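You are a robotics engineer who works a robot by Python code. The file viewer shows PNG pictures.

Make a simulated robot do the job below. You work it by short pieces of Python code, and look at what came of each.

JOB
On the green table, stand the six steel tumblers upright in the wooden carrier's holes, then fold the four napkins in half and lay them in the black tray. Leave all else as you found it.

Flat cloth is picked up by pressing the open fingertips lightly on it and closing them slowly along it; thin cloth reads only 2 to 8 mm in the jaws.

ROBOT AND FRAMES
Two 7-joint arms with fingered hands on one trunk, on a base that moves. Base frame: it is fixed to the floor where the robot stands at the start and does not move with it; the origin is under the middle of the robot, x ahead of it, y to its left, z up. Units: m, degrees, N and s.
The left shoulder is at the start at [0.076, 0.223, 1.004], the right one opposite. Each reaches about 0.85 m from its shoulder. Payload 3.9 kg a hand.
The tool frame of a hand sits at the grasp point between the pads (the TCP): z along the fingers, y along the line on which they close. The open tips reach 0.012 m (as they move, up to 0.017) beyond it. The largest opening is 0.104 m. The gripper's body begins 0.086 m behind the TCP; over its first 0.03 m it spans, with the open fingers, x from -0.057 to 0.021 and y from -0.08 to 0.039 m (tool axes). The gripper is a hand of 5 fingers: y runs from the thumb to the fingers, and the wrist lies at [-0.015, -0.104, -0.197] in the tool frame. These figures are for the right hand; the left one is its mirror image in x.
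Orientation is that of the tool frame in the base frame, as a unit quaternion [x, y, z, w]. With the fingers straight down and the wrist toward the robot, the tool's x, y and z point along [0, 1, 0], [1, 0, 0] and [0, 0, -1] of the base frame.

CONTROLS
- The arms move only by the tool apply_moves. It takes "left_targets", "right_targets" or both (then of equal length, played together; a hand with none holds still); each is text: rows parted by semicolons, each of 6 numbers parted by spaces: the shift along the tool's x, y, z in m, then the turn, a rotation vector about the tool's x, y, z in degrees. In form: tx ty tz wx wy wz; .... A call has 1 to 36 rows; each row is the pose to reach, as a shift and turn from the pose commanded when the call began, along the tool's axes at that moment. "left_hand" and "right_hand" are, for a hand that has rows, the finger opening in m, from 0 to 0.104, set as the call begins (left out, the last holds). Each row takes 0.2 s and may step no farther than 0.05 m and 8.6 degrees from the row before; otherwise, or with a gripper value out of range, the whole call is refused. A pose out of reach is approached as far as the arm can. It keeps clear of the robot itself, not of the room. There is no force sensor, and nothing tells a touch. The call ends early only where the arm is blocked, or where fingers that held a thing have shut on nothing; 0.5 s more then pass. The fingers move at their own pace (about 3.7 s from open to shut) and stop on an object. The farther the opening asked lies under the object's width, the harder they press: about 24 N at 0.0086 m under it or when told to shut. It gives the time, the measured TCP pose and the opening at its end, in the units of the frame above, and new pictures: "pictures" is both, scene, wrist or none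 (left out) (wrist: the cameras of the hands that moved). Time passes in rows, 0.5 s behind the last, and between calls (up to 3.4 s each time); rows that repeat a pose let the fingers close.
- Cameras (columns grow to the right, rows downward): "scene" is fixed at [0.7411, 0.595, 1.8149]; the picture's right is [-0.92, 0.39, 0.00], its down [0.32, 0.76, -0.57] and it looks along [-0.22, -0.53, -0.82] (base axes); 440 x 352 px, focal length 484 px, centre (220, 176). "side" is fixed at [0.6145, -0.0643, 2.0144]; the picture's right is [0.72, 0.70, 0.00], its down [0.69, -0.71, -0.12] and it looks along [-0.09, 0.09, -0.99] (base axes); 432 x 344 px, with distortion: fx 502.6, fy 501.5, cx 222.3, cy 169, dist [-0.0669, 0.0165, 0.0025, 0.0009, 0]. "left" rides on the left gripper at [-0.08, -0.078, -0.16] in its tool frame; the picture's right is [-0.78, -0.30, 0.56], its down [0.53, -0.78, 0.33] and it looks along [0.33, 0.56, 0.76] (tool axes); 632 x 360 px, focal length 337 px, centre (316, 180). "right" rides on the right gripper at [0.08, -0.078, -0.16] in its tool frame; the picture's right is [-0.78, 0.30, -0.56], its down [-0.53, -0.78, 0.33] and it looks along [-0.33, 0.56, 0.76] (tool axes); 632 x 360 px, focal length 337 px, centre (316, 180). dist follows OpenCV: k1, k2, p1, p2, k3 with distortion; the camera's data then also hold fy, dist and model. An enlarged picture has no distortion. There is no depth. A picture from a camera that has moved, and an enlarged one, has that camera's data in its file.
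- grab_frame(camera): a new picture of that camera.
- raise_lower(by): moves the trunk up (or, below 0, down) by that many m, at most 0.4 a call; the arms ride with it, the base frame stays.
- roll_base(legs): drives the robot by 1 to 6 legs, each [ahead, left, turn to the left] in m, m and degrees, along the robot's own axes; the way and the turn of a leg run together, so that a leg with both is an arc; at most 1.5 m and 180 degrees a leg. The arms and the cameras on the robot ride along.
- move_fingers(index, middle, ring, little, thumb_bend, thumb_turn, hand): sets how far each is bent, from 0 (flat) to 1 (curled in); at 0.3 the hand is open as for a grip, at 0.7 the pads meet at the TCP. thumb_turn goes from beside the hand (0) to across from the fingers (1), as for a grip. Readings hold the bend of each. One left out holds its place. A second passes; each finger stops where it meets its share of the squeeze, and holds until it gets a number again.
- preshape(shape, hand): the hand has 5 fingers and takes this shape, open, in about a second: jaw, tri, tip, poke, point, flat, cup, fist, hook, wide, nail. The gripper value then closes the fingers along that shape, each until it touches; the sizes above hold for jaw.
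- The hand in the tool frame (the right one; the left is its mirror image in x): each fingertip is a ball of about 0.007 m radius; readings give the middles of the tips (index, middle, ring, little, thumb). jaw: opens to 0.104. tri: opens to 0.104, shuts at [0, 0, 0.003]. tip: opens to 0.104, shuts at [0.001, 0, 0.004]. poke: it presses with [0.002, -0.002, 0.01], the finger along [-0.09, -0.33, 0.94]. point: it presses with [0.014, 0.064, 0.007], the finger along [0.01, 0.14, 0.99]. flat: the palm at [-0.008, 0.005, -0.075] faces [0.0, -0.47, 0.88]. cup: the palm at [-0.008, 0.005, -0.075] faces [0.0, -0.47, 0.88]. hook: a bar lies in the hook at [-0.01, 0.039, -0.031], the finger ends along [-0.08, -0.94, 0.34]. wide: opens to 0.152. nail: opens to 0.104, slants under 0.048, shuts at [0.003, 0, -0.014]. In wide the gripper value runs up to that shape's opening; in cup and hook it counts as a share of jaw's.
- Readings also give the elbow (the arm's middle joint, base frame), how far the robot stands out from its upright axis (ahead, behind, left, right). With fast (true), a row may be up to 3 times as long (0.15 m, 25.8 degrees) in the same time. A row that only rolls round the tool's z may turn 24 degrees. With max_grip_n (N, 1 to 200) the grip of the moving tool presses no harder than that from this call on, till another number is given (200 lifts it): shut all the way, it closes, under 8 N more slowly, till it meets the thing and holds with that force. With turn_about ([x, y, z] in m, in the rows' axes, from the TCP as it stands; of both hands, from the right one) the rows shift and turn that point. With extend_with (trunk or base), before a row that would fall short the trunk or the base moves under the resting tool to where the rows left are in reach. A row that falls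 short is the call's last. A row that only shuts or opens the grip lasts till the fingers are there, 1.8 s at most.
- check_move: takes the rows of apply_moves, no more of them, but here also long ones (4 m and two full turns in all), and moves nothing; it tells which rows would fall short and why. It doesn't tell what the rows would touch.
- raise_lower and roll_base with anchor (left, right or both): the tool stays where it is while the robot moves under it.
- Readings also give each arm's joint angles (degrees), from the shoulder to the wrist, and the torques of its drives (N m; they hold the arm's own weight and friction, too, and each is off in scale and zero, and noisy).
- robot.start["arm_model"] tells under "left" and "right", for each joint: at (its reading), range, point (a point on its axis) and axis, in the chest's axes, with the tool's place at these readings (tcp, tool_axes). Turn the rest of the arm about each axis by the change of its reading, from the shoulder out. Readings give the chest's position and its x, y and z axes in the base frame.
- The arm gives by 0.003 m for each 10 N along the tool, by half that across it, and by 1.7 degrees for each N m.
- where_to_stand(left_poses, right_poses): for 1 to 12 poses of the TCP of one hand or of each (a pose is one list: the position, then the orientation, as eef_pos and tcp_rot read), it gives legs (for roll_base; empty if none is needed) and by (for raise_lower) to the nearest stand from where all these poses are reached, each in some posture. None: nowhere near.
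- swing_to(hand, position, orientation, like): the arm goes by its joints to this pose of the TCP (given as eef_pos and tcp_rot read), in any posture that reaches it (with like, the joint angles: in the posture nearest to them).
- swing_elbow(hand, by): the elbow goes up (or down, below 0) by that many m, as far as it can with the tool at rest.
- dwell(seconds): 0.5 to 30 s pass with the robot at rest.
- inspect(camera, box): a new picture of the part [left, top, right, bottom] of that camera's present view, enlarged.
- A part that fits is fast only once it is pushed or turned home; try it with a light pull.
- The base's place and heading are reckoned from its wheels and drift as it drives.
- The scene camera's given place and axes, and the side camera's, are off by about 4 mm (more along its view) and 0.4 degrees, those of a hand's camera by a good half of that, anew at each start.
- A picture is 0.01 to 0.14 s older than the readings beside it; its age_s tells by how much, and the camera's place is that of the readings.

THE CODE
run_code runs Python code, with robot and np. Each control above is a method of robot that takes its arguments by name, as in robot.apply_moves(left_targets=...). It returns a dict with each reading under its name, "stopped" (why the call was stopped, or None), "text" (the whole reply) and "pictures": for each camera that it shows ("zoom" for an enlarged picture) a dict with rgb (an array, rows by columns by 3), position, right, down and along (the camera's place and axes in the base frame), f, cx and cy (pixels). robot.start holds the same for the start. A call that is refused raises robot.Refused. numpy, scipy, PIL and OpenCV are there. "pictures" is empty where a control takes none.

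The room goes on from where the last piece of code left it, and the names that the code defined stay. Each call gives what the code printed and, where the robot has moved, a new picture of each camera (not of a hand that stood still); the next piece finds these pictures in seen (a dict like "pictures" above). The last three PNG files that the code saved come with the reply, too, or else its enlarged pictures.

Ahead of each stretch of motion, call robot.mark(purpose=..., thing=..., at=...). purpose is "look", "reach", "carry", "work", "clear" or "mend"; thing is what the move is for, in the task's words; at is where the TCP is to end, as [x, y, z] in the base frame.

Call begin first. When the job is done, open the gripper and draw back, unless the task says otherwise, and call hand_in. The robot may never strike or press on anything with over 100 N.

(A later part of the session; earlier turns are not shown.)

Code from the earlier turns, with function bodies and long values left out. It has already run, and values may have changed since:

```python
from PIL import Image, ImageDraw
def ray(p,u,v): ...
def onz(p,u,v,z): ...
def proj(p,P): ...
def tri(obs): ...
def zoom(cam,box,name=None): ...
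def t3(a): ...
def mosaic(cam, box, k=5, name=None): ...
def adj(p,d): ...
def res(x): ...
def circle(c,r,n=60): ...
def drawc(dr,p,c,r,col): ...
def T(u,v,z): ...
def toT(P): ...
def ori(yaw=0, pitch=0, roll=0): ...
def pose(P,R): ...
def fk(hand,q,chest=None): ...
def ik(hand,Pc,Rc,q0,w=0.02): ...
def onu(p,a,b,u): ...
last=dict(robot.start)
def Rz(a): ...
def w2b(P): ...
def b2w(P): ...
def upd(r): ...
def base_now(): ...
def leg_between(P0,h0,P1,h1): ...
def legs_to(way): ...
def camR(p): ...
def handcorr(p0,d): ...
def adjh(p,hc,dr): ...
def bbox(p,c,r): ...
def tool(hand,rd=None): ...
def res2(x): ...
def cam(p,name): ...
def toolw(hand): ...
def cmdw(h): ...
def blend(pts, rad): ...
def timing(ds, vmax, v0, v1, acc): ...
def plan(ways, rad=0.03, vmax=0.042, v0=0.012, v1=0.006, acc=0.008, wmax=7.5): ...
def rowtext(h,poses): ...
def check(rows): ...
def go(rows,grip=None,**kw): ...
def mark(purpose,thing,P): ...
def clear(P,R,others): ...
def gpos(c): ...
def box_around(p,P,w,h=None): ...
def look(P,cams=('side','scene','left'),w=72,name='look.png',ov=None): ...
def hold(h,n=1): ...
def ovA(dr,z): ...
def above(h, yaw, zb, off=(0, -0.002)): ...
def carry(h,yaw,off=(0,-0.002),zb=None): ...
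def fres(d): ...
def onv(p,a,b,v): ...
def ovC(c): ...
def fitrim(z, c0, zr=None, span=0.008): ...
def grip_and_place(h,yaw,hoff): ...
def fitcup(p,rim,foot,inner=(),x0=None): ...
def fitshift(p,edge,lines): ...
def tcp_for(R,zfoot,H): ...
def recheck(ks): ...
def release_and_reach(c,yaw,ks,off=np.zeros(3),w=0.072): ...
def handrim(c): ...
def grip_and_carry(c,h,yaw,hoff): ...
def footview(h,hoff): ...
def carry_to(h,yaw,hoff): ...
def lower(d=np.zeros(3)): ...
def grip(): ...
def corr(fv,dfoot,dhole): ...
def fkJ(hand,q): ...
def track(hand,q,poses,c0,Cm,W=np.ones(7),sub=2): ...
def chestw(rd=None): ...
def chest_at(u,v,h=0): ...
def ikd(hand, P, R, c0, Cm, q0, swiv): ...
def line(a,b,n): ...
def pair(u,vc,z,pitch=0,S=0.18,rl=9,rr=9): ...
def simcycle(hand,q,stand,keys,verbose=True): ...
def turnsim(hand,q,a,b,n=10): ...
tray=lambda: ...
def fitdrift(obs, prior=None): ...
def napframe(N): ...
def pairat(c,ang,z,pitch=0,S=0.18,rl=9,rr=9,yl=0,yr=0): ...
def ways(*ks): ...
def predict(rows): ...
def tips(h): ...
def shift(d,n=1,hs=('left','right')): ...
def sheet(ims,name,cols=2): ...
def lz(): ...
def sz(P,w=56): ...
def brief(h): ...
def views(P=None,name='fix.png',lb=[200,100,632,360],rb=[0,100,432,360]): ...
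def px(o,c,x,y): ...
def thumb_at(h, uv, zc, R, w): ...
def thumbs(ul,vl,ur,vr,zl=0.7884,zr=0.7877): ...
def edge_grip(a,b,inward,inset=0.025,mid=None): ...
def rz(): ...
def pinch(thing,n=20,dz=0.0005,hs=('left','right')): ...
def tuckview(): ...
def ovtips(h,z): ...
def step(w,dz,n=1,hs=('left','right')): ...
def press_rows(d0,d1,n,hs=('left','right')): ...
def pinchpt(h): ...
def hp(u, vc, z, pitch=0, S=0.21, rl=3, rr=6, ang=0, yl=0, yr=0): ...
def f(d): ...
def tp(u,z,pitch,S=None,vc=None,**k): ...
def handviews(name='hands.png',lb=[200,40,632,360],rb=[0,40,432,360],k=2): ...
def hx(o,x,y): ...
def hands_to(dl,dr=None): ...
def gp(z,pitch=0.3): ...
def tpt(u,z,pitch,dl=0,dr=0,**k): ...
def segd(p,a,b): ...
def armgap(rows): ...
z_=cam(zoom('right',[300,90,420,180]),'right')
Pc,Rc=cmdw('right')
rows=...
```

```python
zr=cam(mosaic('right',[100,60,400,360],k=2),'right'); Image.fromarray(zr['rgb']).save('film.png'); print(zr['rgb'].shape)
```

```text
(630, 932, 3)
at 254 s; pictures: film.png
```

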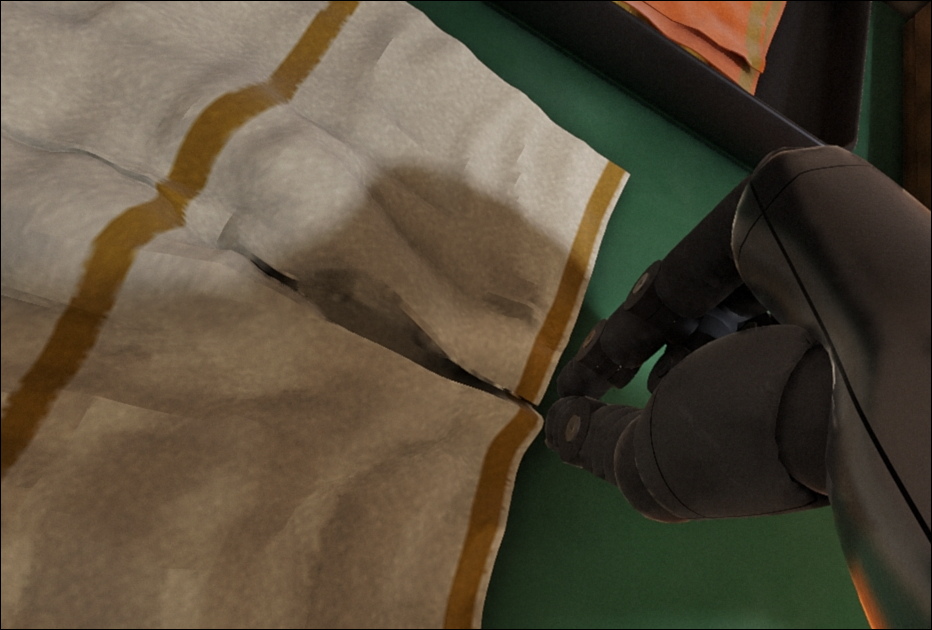

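```python
for n,p,z in [('FR',(630,174),.783),('e1',(590,275),.783),('e2',(562,350),.785),('nose',(538,405),.787),('hump',(543,422),.79),('e3',(518,470),.784),('e4',(503,535),.783),('e5',(482,625),.783),('fm',(345,10),.783)]:
    print(n,np.round(toT(onz(zr,*p,z)),4))
```

```text
FR [0.2539 0.8683 0.783 ]
e1 [0.2021 0.8717 0.783 ]
e2 [0.1697 0.8739 0.785 ]
nose [0.1484 0.8765 0.787 ]
hump [0.143  0.8743 0.79  ]
e3 [0.1289 0.8753 0.784 ]
e4 [0.1109 0.8734 0.783 ]
e5 [0.0884 0.8715 0.783 ]
fm [0.256  0.9875 0.783 ]
at 254 s; pictures: none, as the robot has not moved
```

```python
mark('mend','white napkin',T(0.147,0.892,0.79))
Rr=ori(-0.5,0.3,8)
rows={'right':line(cmdw('right'),(T(0.148,0.892,0.806),Rr),7)+line((T(0.148,0.892,0.806),Rr),(T(0.148,0.892,0.7900),Rr),4)}
r=go(rows,{'right':0.052},max_grip_n=6); brief('right')
sheet([zoom('right',[217,185,377,305])['rgb']],'film.png')
```

```text
right 11 rows; at [0.1482 0.8923 0.7921] off [0.2 0.2 2.1] deg 0.1 w 0.0522 q [78.5, -1.9, -102.2, 89.7, -143.8, 82.8, -67.5] elbow [0.088 0.557 1.051]
["right joints allow a turn about the tool's z of: [70.0, -90.0]"]
   index [0.181  0.8931 0.7883] thumb [0.1135 0.8931 0.7886] tq [12.86, -2.31, 4.86, 1.44]
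at 256 s; pictures: scene, right, side, film.png
```

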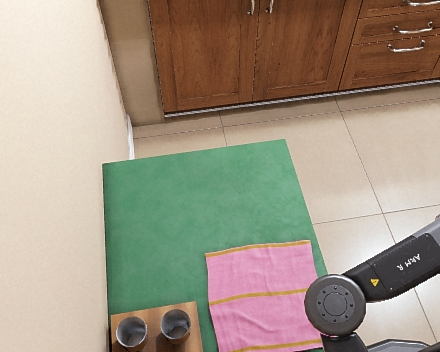

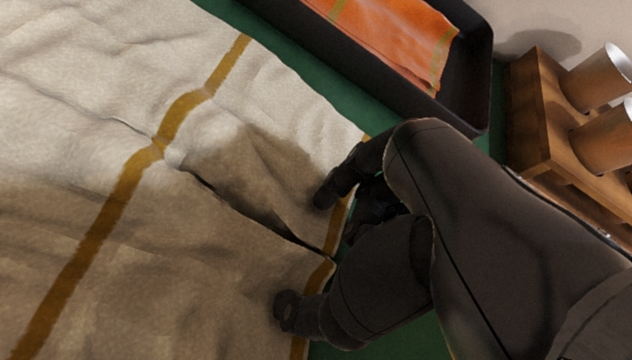

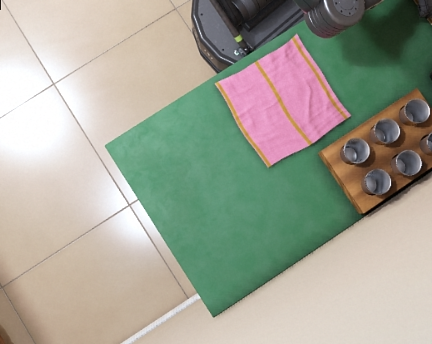

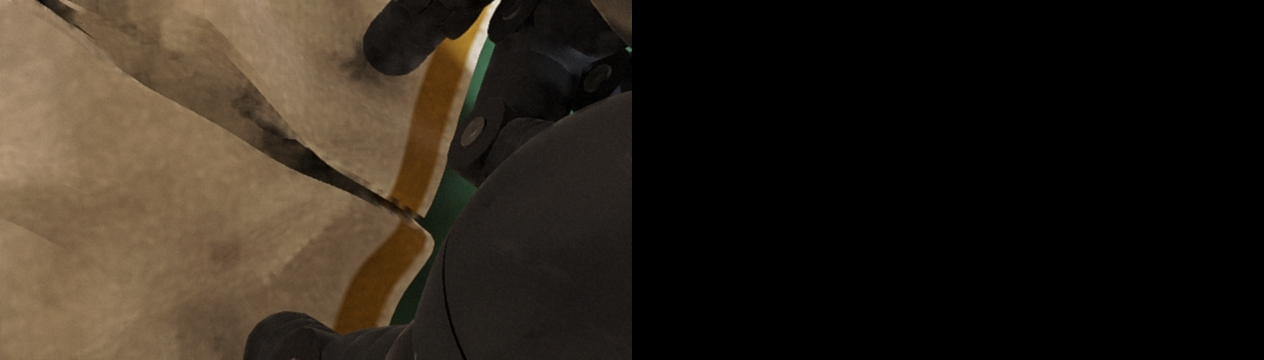

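```python
mark('carry','white napkin',T(0.148,0.65,0.79))
rows=plan({'right':[(T(0.149,0.825,0.7897),Rr)]},vmax=0.011,v0=0.004,v1=0.008,acc=0.003)
r=go(rows,{'right':0.082},max_grip_n=6); brief('right')
zr=cam(mosaic('right',[0,0,440,360],k=2),'right'); Image.fromarray(zr['rgb']).save('film.png')
```

```text
right 7 rows; at [0.1488 0.8262 0.7923] off [0.1 1.2 2.6] deg 0.3 w 0.0801 q [79.8, 9.3, -104.1, 102.5, -145.6, 83.2, -65.0] elbow [0.099 0.494 1.058]
["right joints allow a turn about the tool's z of: [300.0, -120.0]"]
   index [0.1911 0.8263 0.7883] thumb [0.1068 0.8316 0.7895] tq [13.08, -0.2, 3.8, 2.26]
at 258 s; pictures: scene, right, side, film.png
```

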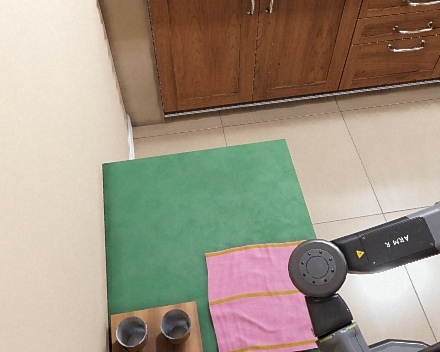

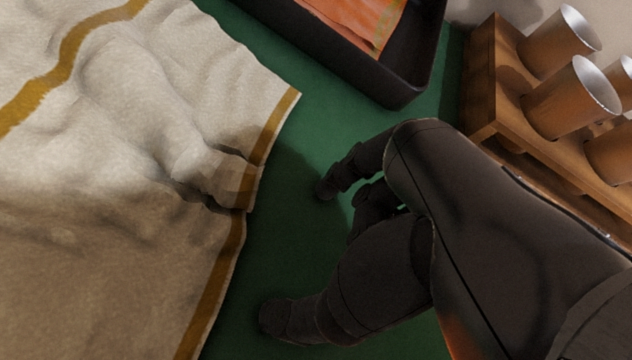

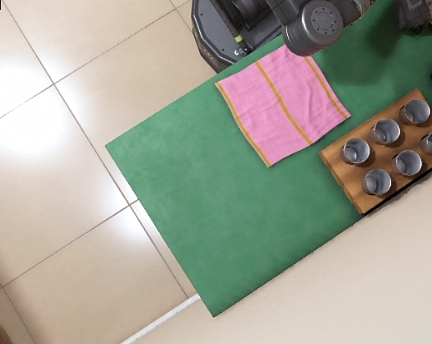

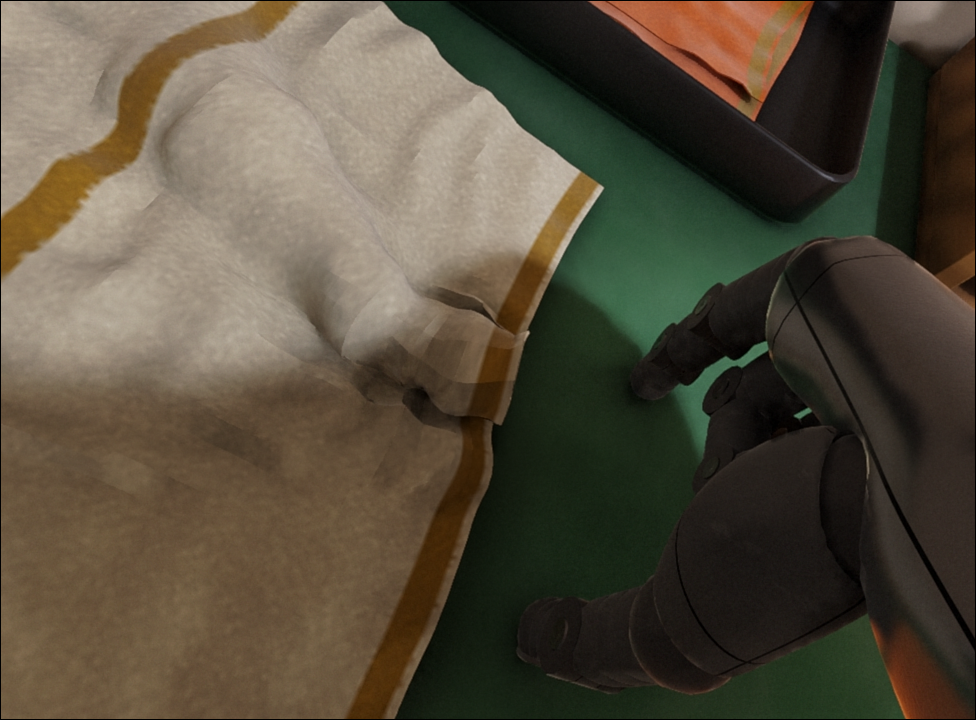

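```python
for n,p,z in [('FR',(603,187),.783),('e1',(560,255),.783),('foot',(523,330),.783),('w1',(529,333),.793),('w2',(516,380),.795),('w3',(500,424),.788),('e2',(491,425),.783),('e3',(492,470),.785),('e4',(455,570),.783),('e5',(395,717),.783),('fm',(385,3),.783)]:
    print(n,np.round(toT(onz(zr,*p,z)),4))
z2=cam(zoom('right',[170,120,310,240]),'right'); z3=cam(mosaic('left',[400,240,632,360],k=1),'left')
z4=cam(mosaic('side',[372,0,432,60],k=1),'side')
sheet([z2['rgb'],z3['rgb']],'film.png'); Image.fromarray(z4['rgb']).save('side.png')
```

```text
FR [0.2557 0.8687 0.783 ]
e1 [0.2174 0.8717 0.783 ]
foot [0.1841 0.8717 0.783 ]
w1 [0.1778 0.8705 0.793 ]
w2 [0.161  0.8683 0.795 ]
w3 [0.1502 0.8663 0.788 ]
e2 [0.151  0.8679 0.783 ]
e3 [0.1384 0.8626 0.785 ]
e4 [0.1113 0.8603 0.783 ]
e5 [0.0772 0.859  0.783 ]
fm [0.2768 0.9657 0.783 ]
at 258 s; pictures: film.png, side.png
```

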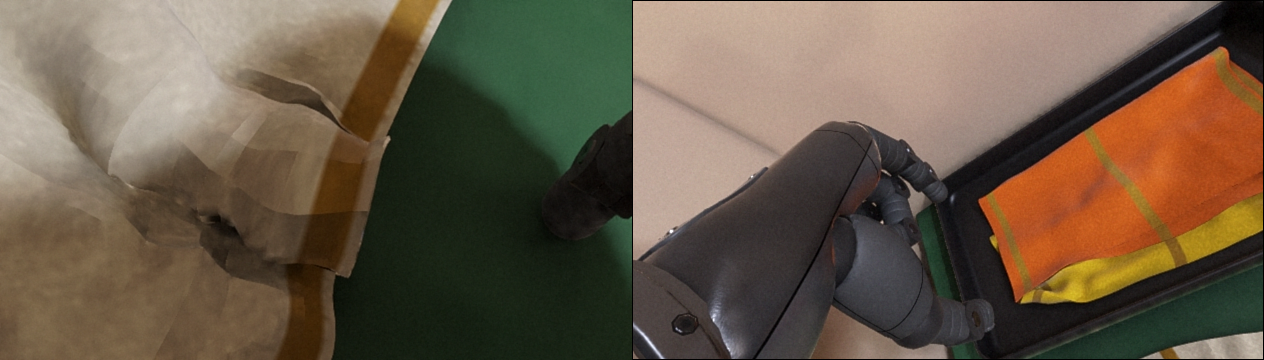

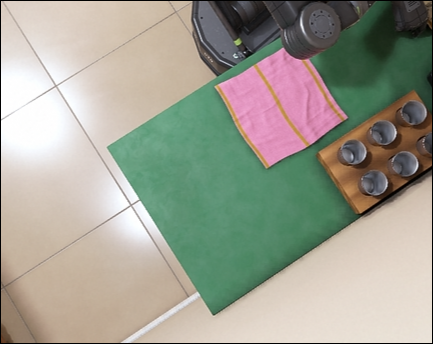

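```python
mark('mend','white napkin',T(0.167,0.881,0.791))
Rr=ori(6,0.3,8)
rows=plan({'right':[(T(0.152,0.835,0.812),ori(1,0.3,8)),(T(0.167,0.881,0.812),Rr),(T(0.167,0.881,0.7912),Rr)]},rad=0.012,vmax=0.016,v0=0.008,v1=0.003,acc=0.004)
r=go(rows,{'right':0.052},max_grip_n=6); brief('right')
sheet([zoom('right',[217,165,397,315])['rgb']],'film.png')
```

```text
right 8 rows; at [0.1672 0.8812 0.7921] off [0.3 0.1 0.9] deg 0.39 w 0.0518 q [80.5, 2.1, -103.4, 90.5, -143.0, 75.5, -73.5] elbow [0.095 0.535 1.061]
["right joints allow a turn about the tool's z of: [80.0, -80.0]"]
   index [0.1999 0.8836 0.7891] thumb [0.1341 0.8793 0.7904] tq [14.52, -2.48, 5.5, 2.25]
at 260 s; pictures: scene, right, side, film.png
```

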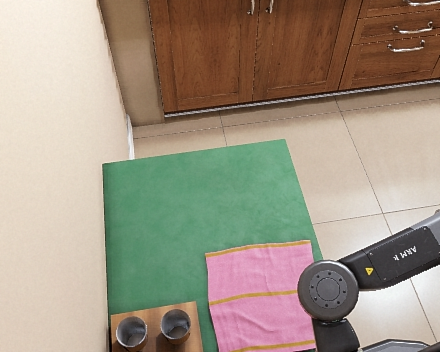

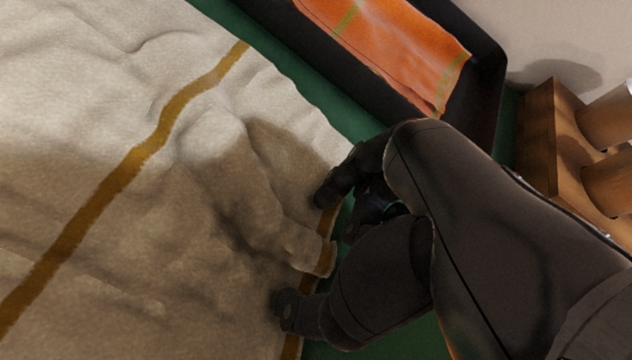

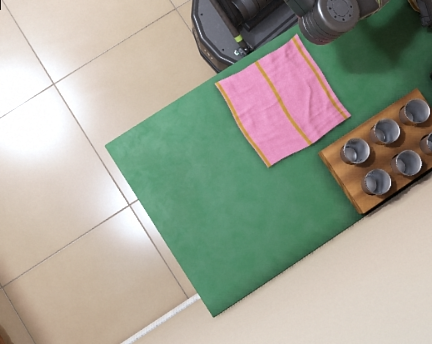

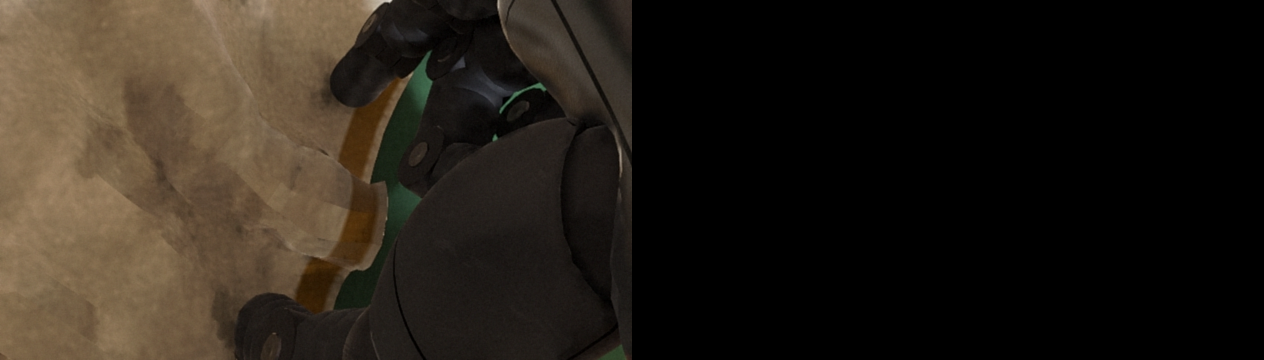

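```python
r=go(press_rows(0.001,0.002,12,hs=('right',)),{'right':0},max_grip_n=6); brief('right')
sheet([zoom('right',[217,165,397,315])['rgb'],zoom('right',[257,225,357,305])['rgb']],'film.png')
```

```text
right 12 rows; at [0.1675 0.8813 0.7906] off [0.6 0.2 0.5] deg 0.39 w 0.0136 q [80.4, 2.1, -103.6, 90.4, -143.2, 75.4, -73.4] elbow [0.095 0.535 1.06 ]
["right joints allow a turn about the tool's z of: [80.0, -80.0]"]
   index [0.1791 0.8839 0.789 ] thumb [0.1633 0.8817 0.7899] tq [14.08, -2.3, 5.09, 1.75]
at 266 s; pictures: scene, right, side, film.png
```

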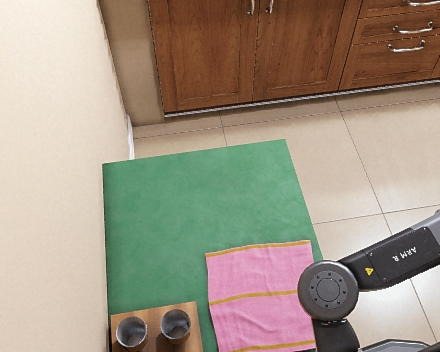

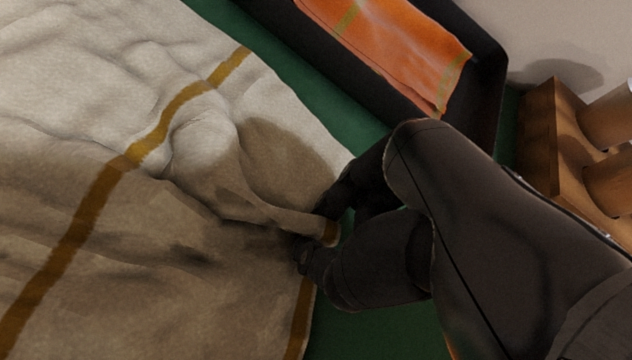

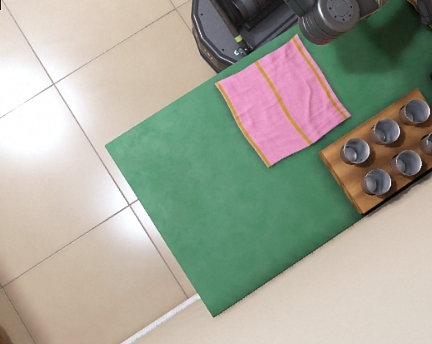

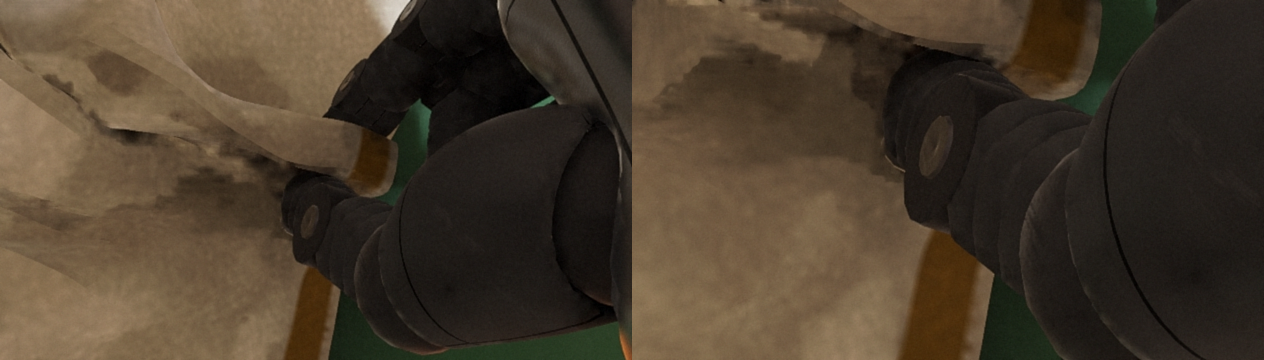

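```python
mark('carry','white napkin',T(0.16,0.64,0.80))
rows=plan({'right':[(T(0.166,0.872,0.80),ori(5,0.3,8)),(T(0.16,0.76,0.80),ori(0,0.3,8)),(T(0.16,0.66,0.80),ori(0,0.3,8))]},rad=0.008,vmax=0.02,v0=0.005,v1=0.006,acc=0.003)
predict(rows); print(check(rows))
r=go(rows,max_grip_n=6); brief('right')
ov=views(T(0.15,0.76,0.78),lb=[300,160,632,360],rb=[0,0,632,360])
```

```text
right 15 rows, margin J5 13 elbow end [0.07 0.33 1.09] elbow vmax 0.532 wrist vmax 0.824
every row is in reach
right 15 rows; at [0.1603 0.6599 0.7996] off [ 0.2 -0.1 -0.4] deg 0.15 w 0.0136 q [82.8, 39.4, -108.4, 123.0, -151.4, 74.8, -70.2] elbow [0.065 0.328 1.084]
["right joints allow a turn about the tool's z of: [290.0, -80.0]"]
   index [0.1721 0.6614 0.7981] thumb [0.1561 0.6607 0.7989] tq [12.91, -0.31, 5.69, 2.67]
at 270 s; pictures: scene, right, side, fix.png
```

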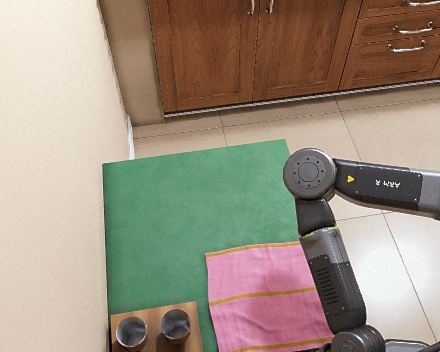

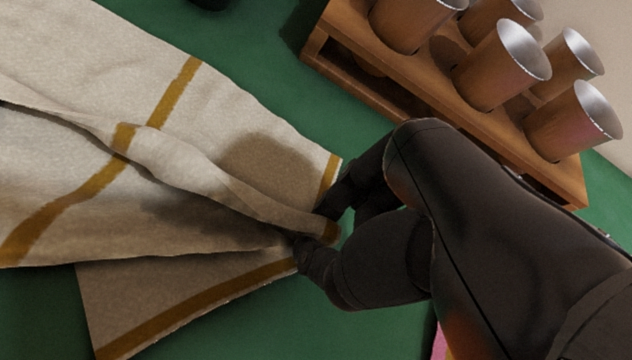

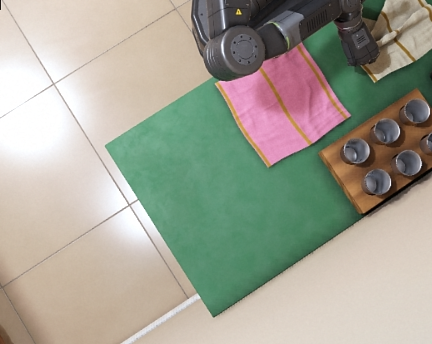

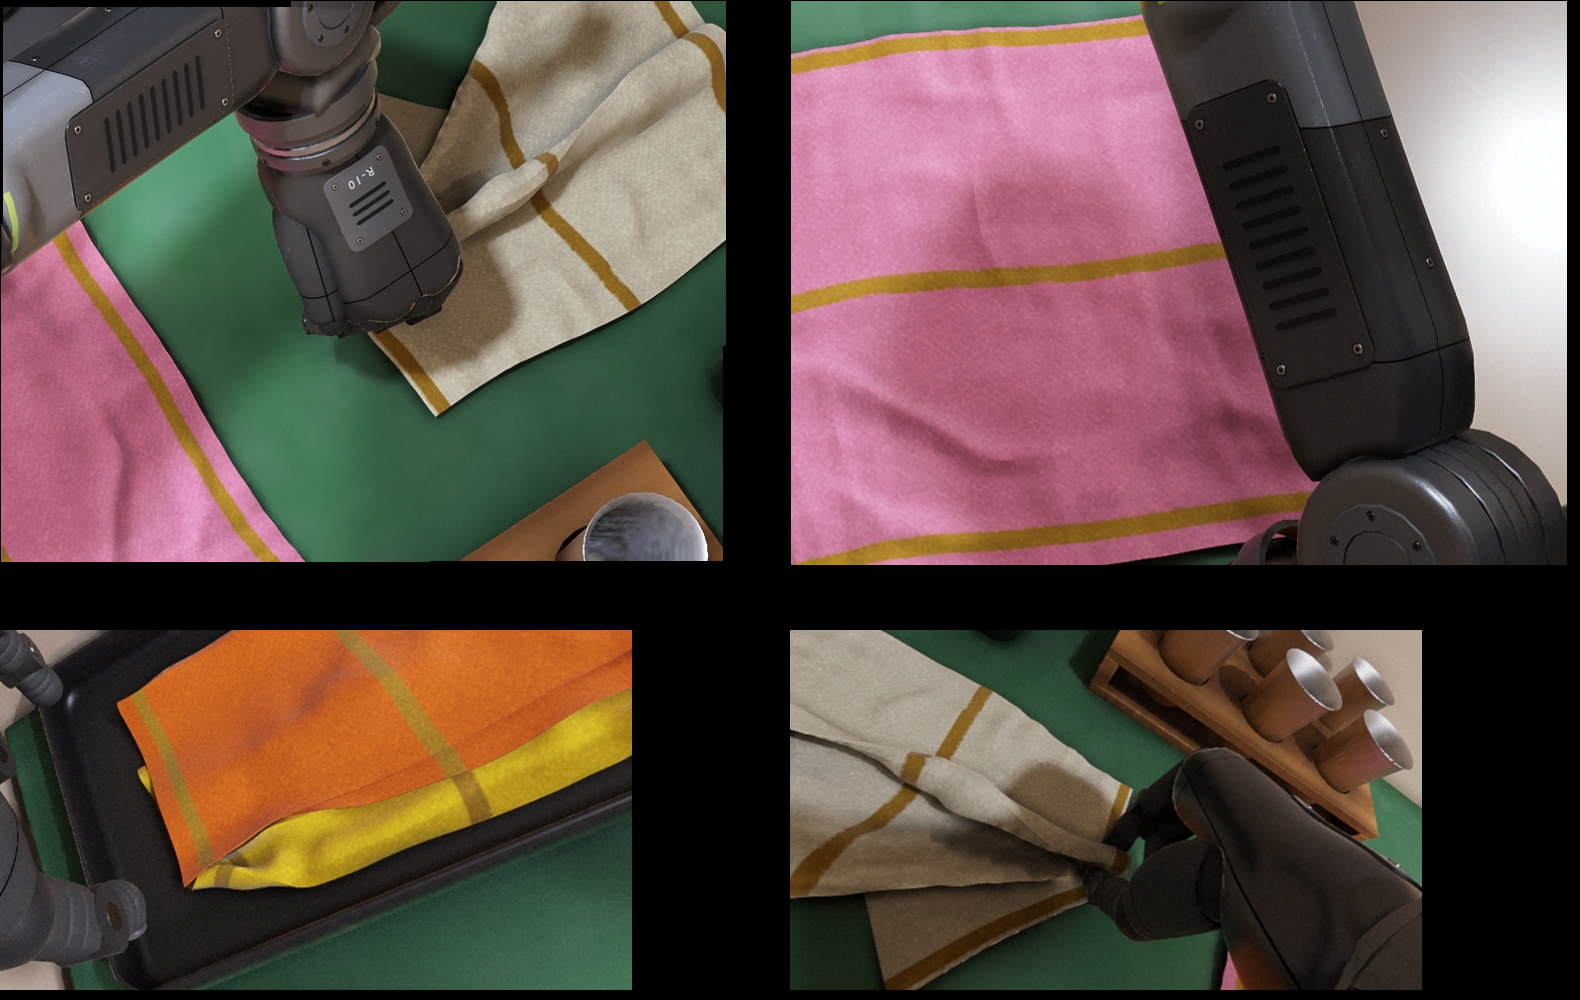

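```python
zr=cam(mosaic('right',[0,0,440,360],k=2),'right'); Image.fromarray(zr['rgb']).save('film.png'); print(zr['rgb'].shape)
zs=cam(zoom('side',[362,0,432,90]),'side'); Image.fromarray(zs['rgb']).resize((zs['rgb'].shape[1]*2,zs['rgb'].shape[0]*2)).save('side.png'); print(zs['rgb'].shape)
for n,p,z in [('FR',(437,417),.783),('fm',(635,308),.783),('f2',(724,243),.783),('nm',(473,62),.785),('n2',(497,3),.785),('ridgeL',(697,27),.80),('ridgeM',(549,160),.803),('hemL1',(724,110),.783),('hemL2',(665,3),.783),('under',(448,110),.783),('under2',(384,97),.783)]:
    print(n,np.round(toT(onz(*px(ov,'side',*p),z)),4))
```

```text
(720, 976, 3)
(343, 432, 3)
FR [0.2393 0.6579 0.783 ]
fm [0.2477 0.7787 0.783 ]
f2 [0.2445 0.8386 0.783 ]
nm [0.0915 0.7847 0.785 ]
n2 [0.0716 0.8144 0.785 ]
ridgeL [0.1428 0.8862 0.8   ]
ridgeM [0.1603 0.7773 0.803 ]
hemL1 [0.1853 0.8817 0.783 ]
hemL2 [0.1199 0.8905 0.783 ]
under [0.1056 0.7593 0.783 ]
under2 [0.0813 0.735  0.783 ]
at 270 s; pictures: film.png, side.png
```

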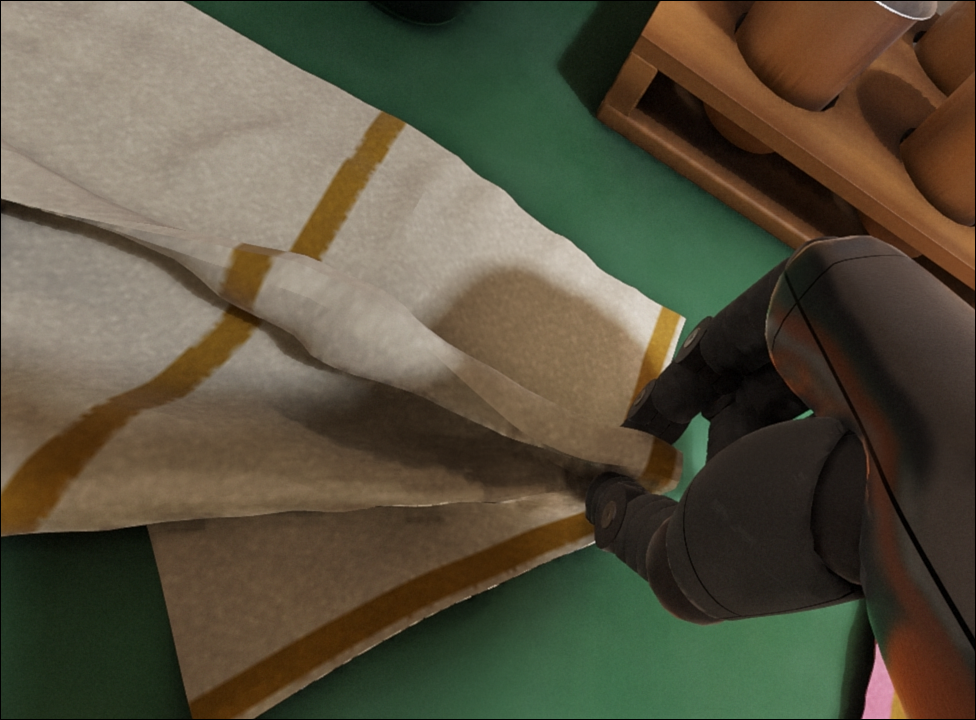

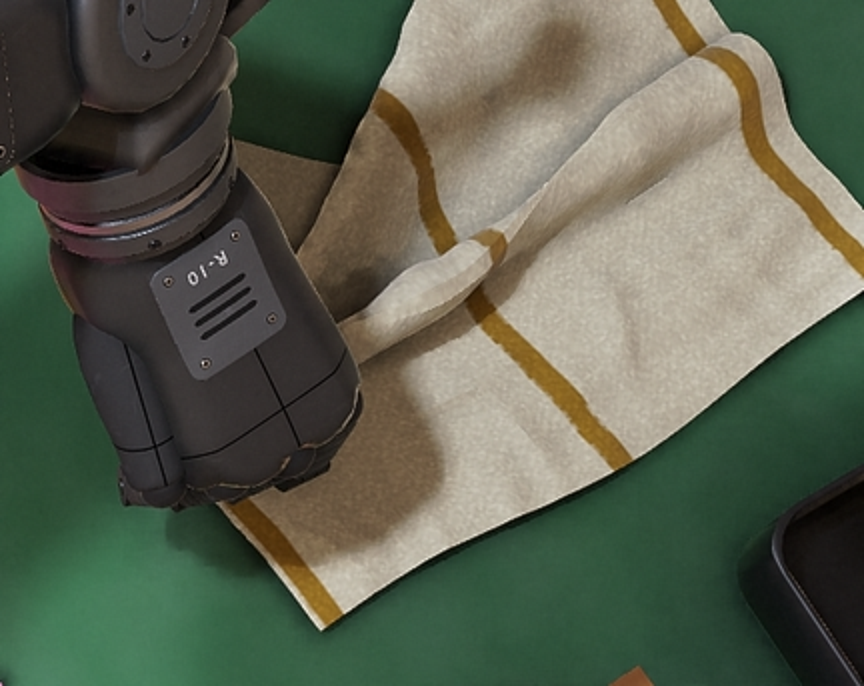

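```python
for n,p,z in [('FR',(686,319),.783),('hem0',(595,546),.783),('hem1',(420,617),.783),('hem2',(252,718),.783),('ne1',(148,527),.783),('ne2',(190,715),.783)]:
    print(n,np.round(toT(onz(zr,*p,z)),4))
for n,p,z in [('L0',(708,0),.783),('L1',(730,32),.783),('crest',(765,45),.80),('L2',(790,125),.785),('L3',(830,170),.783),('L4',(863,210),.783),('far',(863,292),.783),('stripe',(860,268),.783)]:
    print(n,np.round(toT(onz(zs,p[0]/2,p[1]/2,z)),4))
print(pinchpt('right'))
```

```text
FR [0.2389 0.654  0.783 ]
hem0 [0.1464 0.6582 0.783 ]
hem1 [0.1103 0.6955 0.783 ]
hem2 [0.0788 0.7189 0.783 ]
ne1 [0.105  0.7594 0.783 ]
ne2 [0.0755 0.7302 0.783 ]
L0 [0.1267 0.9021 0.783 ]
L1 [0.1404 0.9016 0.783 ]
crest [0.1536 0.8983 0.8   ]
L2 [0.1797 0.8978 0.785 ]
L3 [0.2003 0.9011 0.783 ]
L4 [0.2183 0.9021 0.783 ]
far [0.2423 0.8845 0.783 ]
stripe [0.2347 0.8888 0.783 ]
[0.1641 0.661  0.7985]
at 270 s; pictures: none, as the robot has not moved
```

```python
RL=ori(-1,0.3,-6)
rows=plan({'left':[(T(0.25,0.93,0.89),ori(-1,3,-5)),(T(0.149,0.886,0.85),RL),(T(0.147,0.886,0.806),RL)]},rad=0.04)
predict(rows); armgap(rows); ck=check(rows); print(ck)
if ck.startswith('every'):
    mark('reach','white napkin',T(0.147,0.886,0.791))
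    r=go(rows,{'left':0.058},max_grip_n=6); brief('left'); print(last['right_gripper_width'])
    hv=handviews()
```

```text
left 11 rows, margin J6 18 elbow end [-0.2   1.    0.83] elbow vmax 1.047 wrist vmax 1.068
camera to other forearm / hand [0.207 0.204 0.193 0.198]
every row is in reach
left 11 rows; at [0.1469 0.8877 0.8058] off [ 0.3  1.7 -0.2] deg 0.41 w 0.0581 q [18.1, 15.1, -20.2, 119.8, 14.6, -89.2, 21.1] elbow [-0.197  1.016  0.837]
["left joints allow a turn about the tool's z of: [220.0, -60.0]"]
   index [0.1828 0.8871 0.8016] thumb [0.11   0.8884 0.8021] tq [10.94, 0.34, 2.25, 8.04]
0.0136
at 273 s; pictures: scene, left, side, hands.png
```

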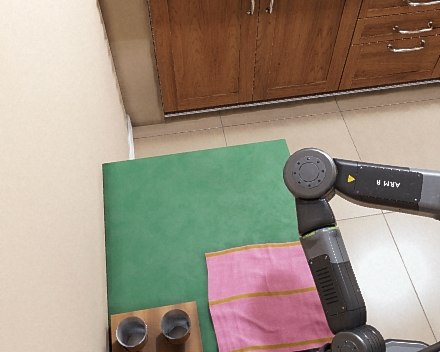

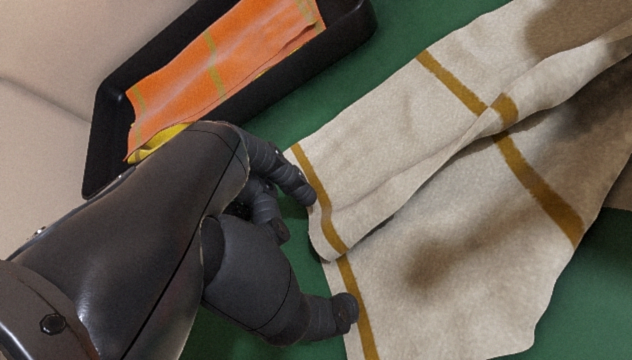

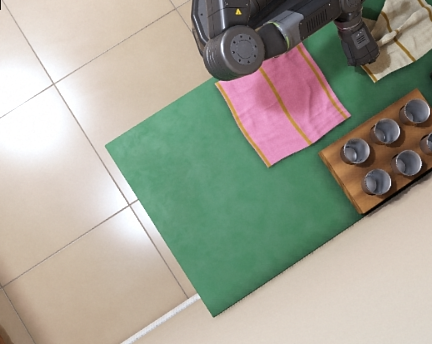

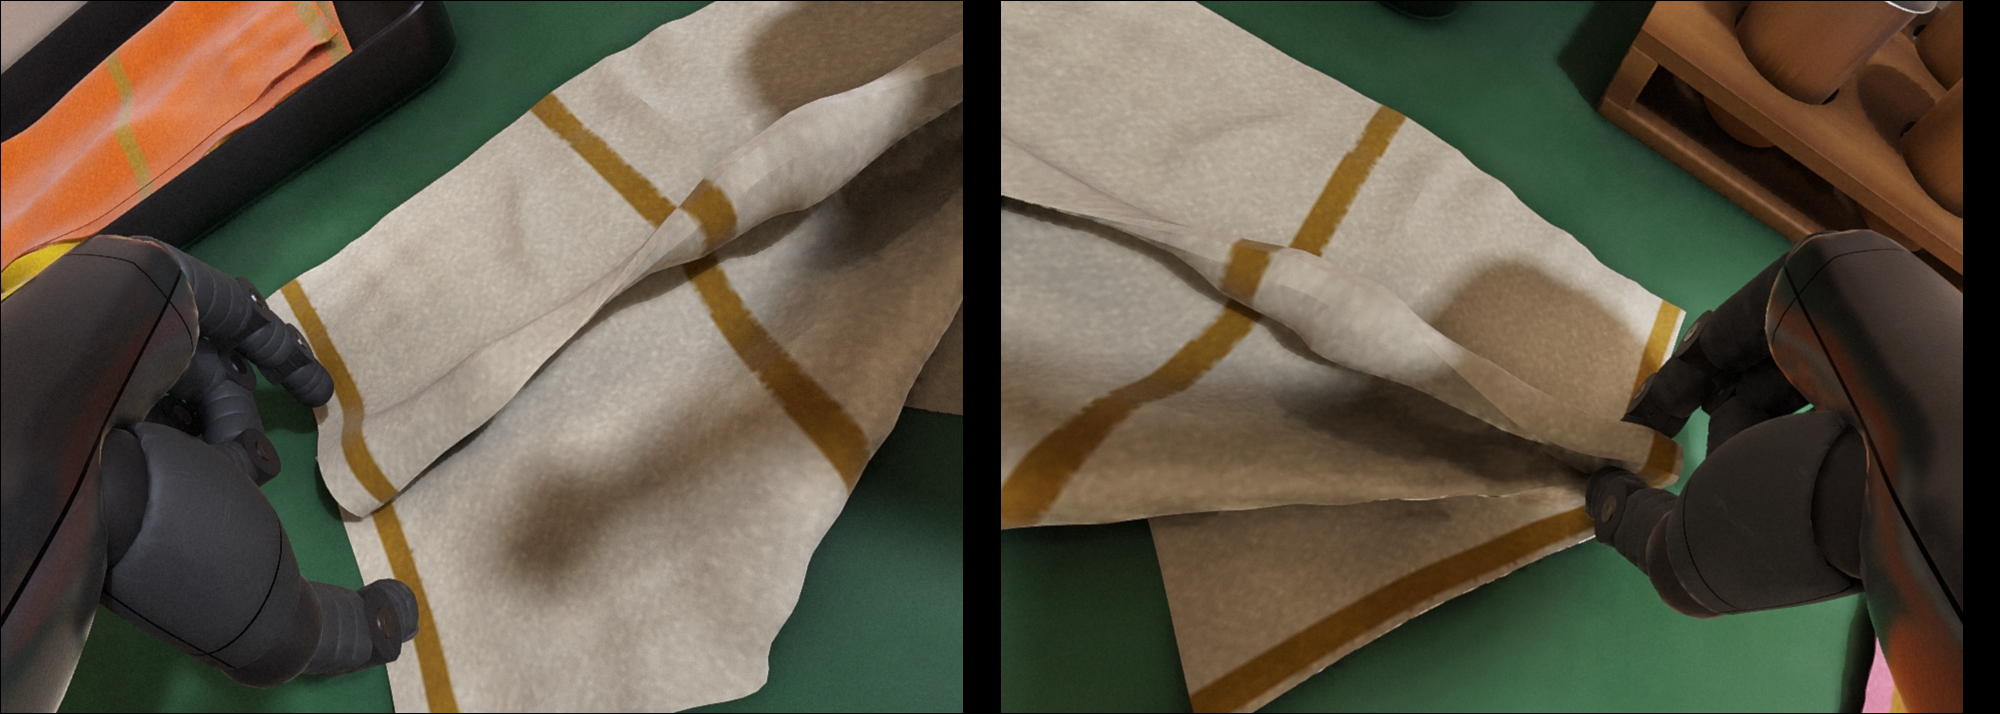

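```python
for n,p,z in [('FL',(266,299),.783),('e1',(316,410),.783),('e2',(320,435),.783),('crest',(316,462),.797),('nose',(360,517),.793),('e3',(340,510),.783),('e4',(362,585),.783),('e5',(394,710),.783)]:
    print(n,np.round(toT(onz(*hx(hv,*p),z)),4))
print('ridge mid',*[toT(x) if i==0 else x for i,x in enumerate(tri([hx(hv,706,181),hx(hv,1258,243)]))])
```

```text
FL [0.2455 0.9002 0.783 ]
e1 [0.1881 0.8962 0.783 ]
e2 [0.1785 0.8979 0.783 ]
crest [0.1626 0.8967 0.797 ]
nose [0.1413 0.8907 0.793 ]
e3 [0.1508 0.9001 0.783 ]
e4 [0.1262 0.9014 0.783 ]
e5 [0.0919 0.9046 0.783 ]
ridge mid [0.1607 0.7683 0.8212] [0.001, 0.001]
at 273 s; pictures: none, as the robot has not moved
```

```python
RL=ori(-3,0.3,-6)
rows=plan({'left':[(T(0.147,0.8825,0.7912),RL)]},vmax=0.006,v0=0.006,v1=0.003)
r=go(rows,{'left':0.05},max_grip_n=6); brief('left')
r=go(press_rows(0.0012,0.002,5,hs=('left',)),{'left':0.022},max_grip_n=6); brief('left'); print(last['right_gripper_width'])
tuckview()
```

```text
left 3 rows; at [0.1469 0.8846 0.7928] off [0.4 2.1 1.6] deg 0.45 w 0.0465 q [17.3, 15.6, -20.6, 118.0, 15.9, -86.5, 19.2] elbow [-0.201  1.018  0.836]
["left joints allow a turn about the tool's z of: [220.0, -70.0]"]
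   index [0.1759 0.8835 0.7891] thumb [0.1147 0.8859 0.7899] tq [9.94, 0.49, 1.62, 5.96]
left 5 rows; at [0.1473 0.8839 0.7927] off [0.6 1.3 1.9] deg 0.42 w 0.0189 q [17.1, 15.6, -20.6, 118.1, 15.8, -86.2, 19.2] elbow [-0.202  1.018  0.836]
["left joints allow a turn about the tool's z of: [220.0, -70.0]"]
   index [0.1596 0.8824 0.7897] thumb [0.131  0.8836 0.7905] tq [8.28, 1.13, 2.06, 6.12]
0.0136
at 276 s; pictures: scene, left, side, film.png
```

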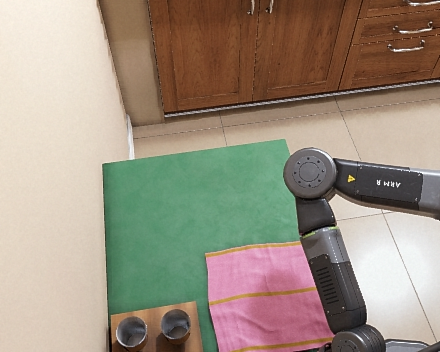

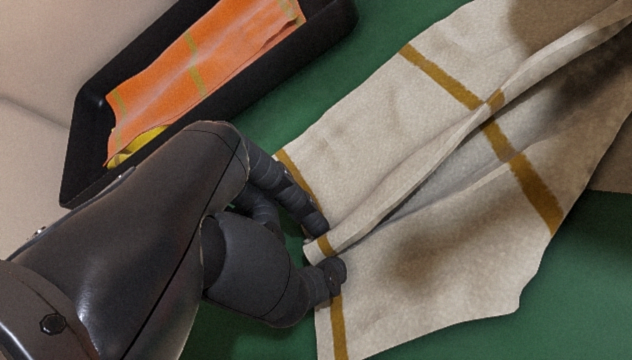

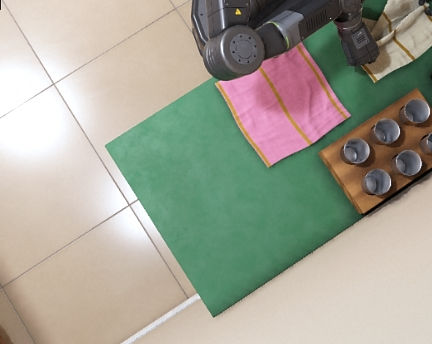

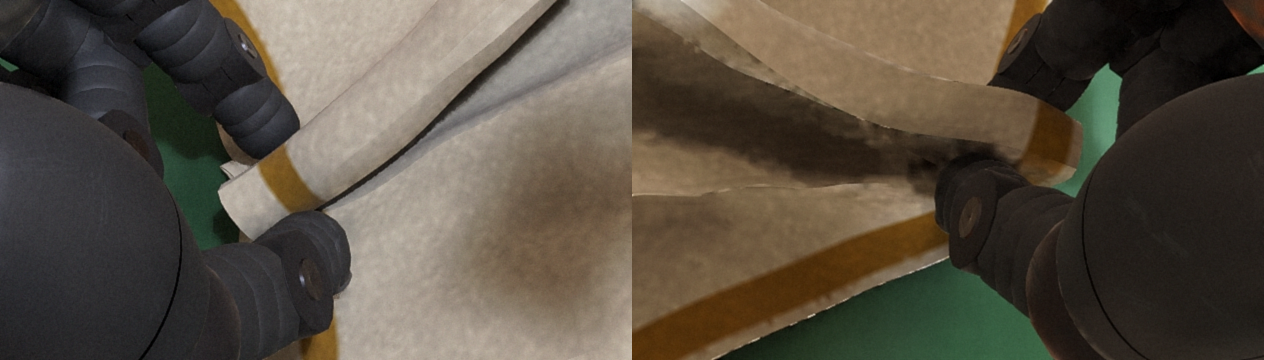

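```python
r=go(press_rows(0.0015,0.002,6,hs=('left',)),{'left':0},max_grip_n=6); brief('left'); print(last['right_gripper_width'])
tuckview()
```

```text
left 6 rows; at [0.1484 0.8845 0.7922] off [1.8 1.6 1.5] deg 0.52 w 0.0101 q [17.2, 15.6, -20.6, 118.0, 15.7, -86.1, 19.2] elbow [-0.202  1.018  0.836]
["left joints allow a turn about the tool's z of: [220.0, -70.0]"]
   index [0.1562 0.8821 0.789 ] thumb [0.1387 0.8834 0.7913] tq [8.2, 0.2, 1.13, 5.98]
0.0136
at 278 s; pictures: scene, left, side, film.png
```

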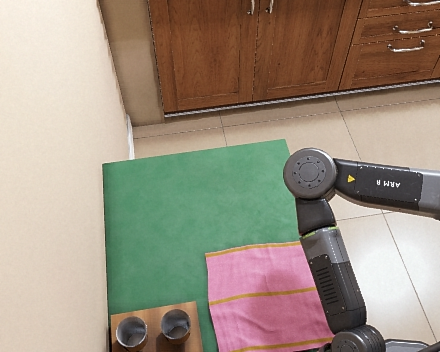

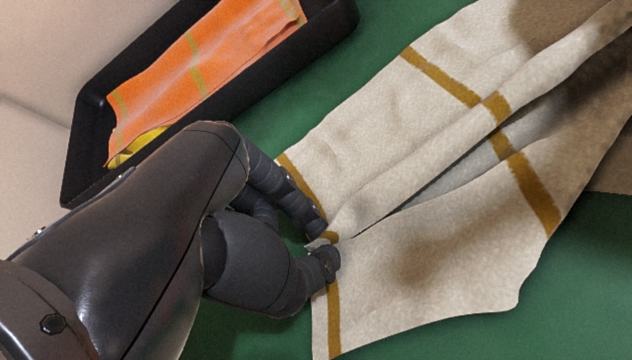

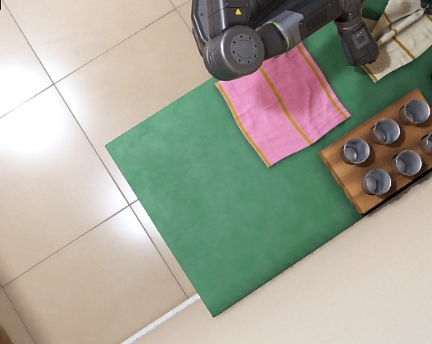

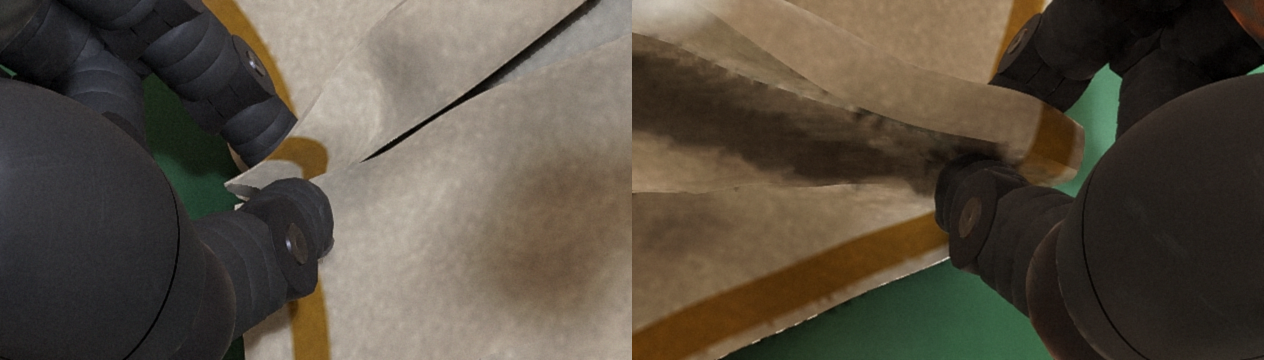

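```python
OFFP={h:toolw(h)[1].T@(T(*pinchpt(h))-toolw(h)[0]) for h in ('left','right')}; print(OFFP,pinchpt('left'),pinchpt('right'))
SS=0.221
k1=hp(0.158,0.772,0.86,1,S=SS,rl=5,rr=7,ang=1)
k2=hp(0.20,0.775,0.945,4,S=SS,rl=4,rr=6,ang=-1)
mark('work','white napkin',k2['right'][0])
rows=plan(ways(k1),vmax=0.014,v0=0.005,v1=0.008,acc=0.003)
predict(rows)
r=go(rows,max_grip_n=6)
brief('left');brief('right')
hv=handviews()
```

```text
{'left': array([-0.0015, -0.0008,  0.0022]), 'right': array([0.001 , 0.0038, 0.0013])} [0.1475 0.8827 0.7902] [0.1639 0.661  0.7985]
left 7 rows, margin J6 16 elbow end [-0.15  1.01  0.85] elbow vmax 1.016 wrist vmax 0.923
right 7 rows, margin J5 14 elbow end [0.07 0.32 1.12] elbow vmax 0.328 wrist vmax 0.620
cameras apart 0.092
left 7 rows; at [0.157  0.8862 0.8618] off [ 0.6  1.8 -0.3] deg 0.3 w 0.0101 q [26.0, 13.0, -20.3, 122.3, 14.2, -99.6, 23.3] elbow [-0.154  1.011  0.85 ]
right 7 rows; at [0.1561 0.66   0.8608] off [-0.1 -0.3 -0.3] deg 0.21 w 0.0136 q [89.8, 40.5, -104.3, 128.3, -142.5, 79.9, -73.7] elbow [0.068 0.324 1.117]
["left joints allow a turn about the tool's z of: [220.0, -40.0]", "right joints allow a turn about the tool's z of: [280.0, -60.0]"]
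   index [0.1634 0.8839 0.8589] thumb [0.1475 0.8844 0.8609] tq [12.62, 0.02, 2.62, 7.07]
   index [0.1679 0.6617 0.8594] thumb [0.1519 0.6607 0.86  ] tq [13.5, 0.33, 5.84, 2.22]
at 280 s; pictures: scene, right, left, side, hands.png
```

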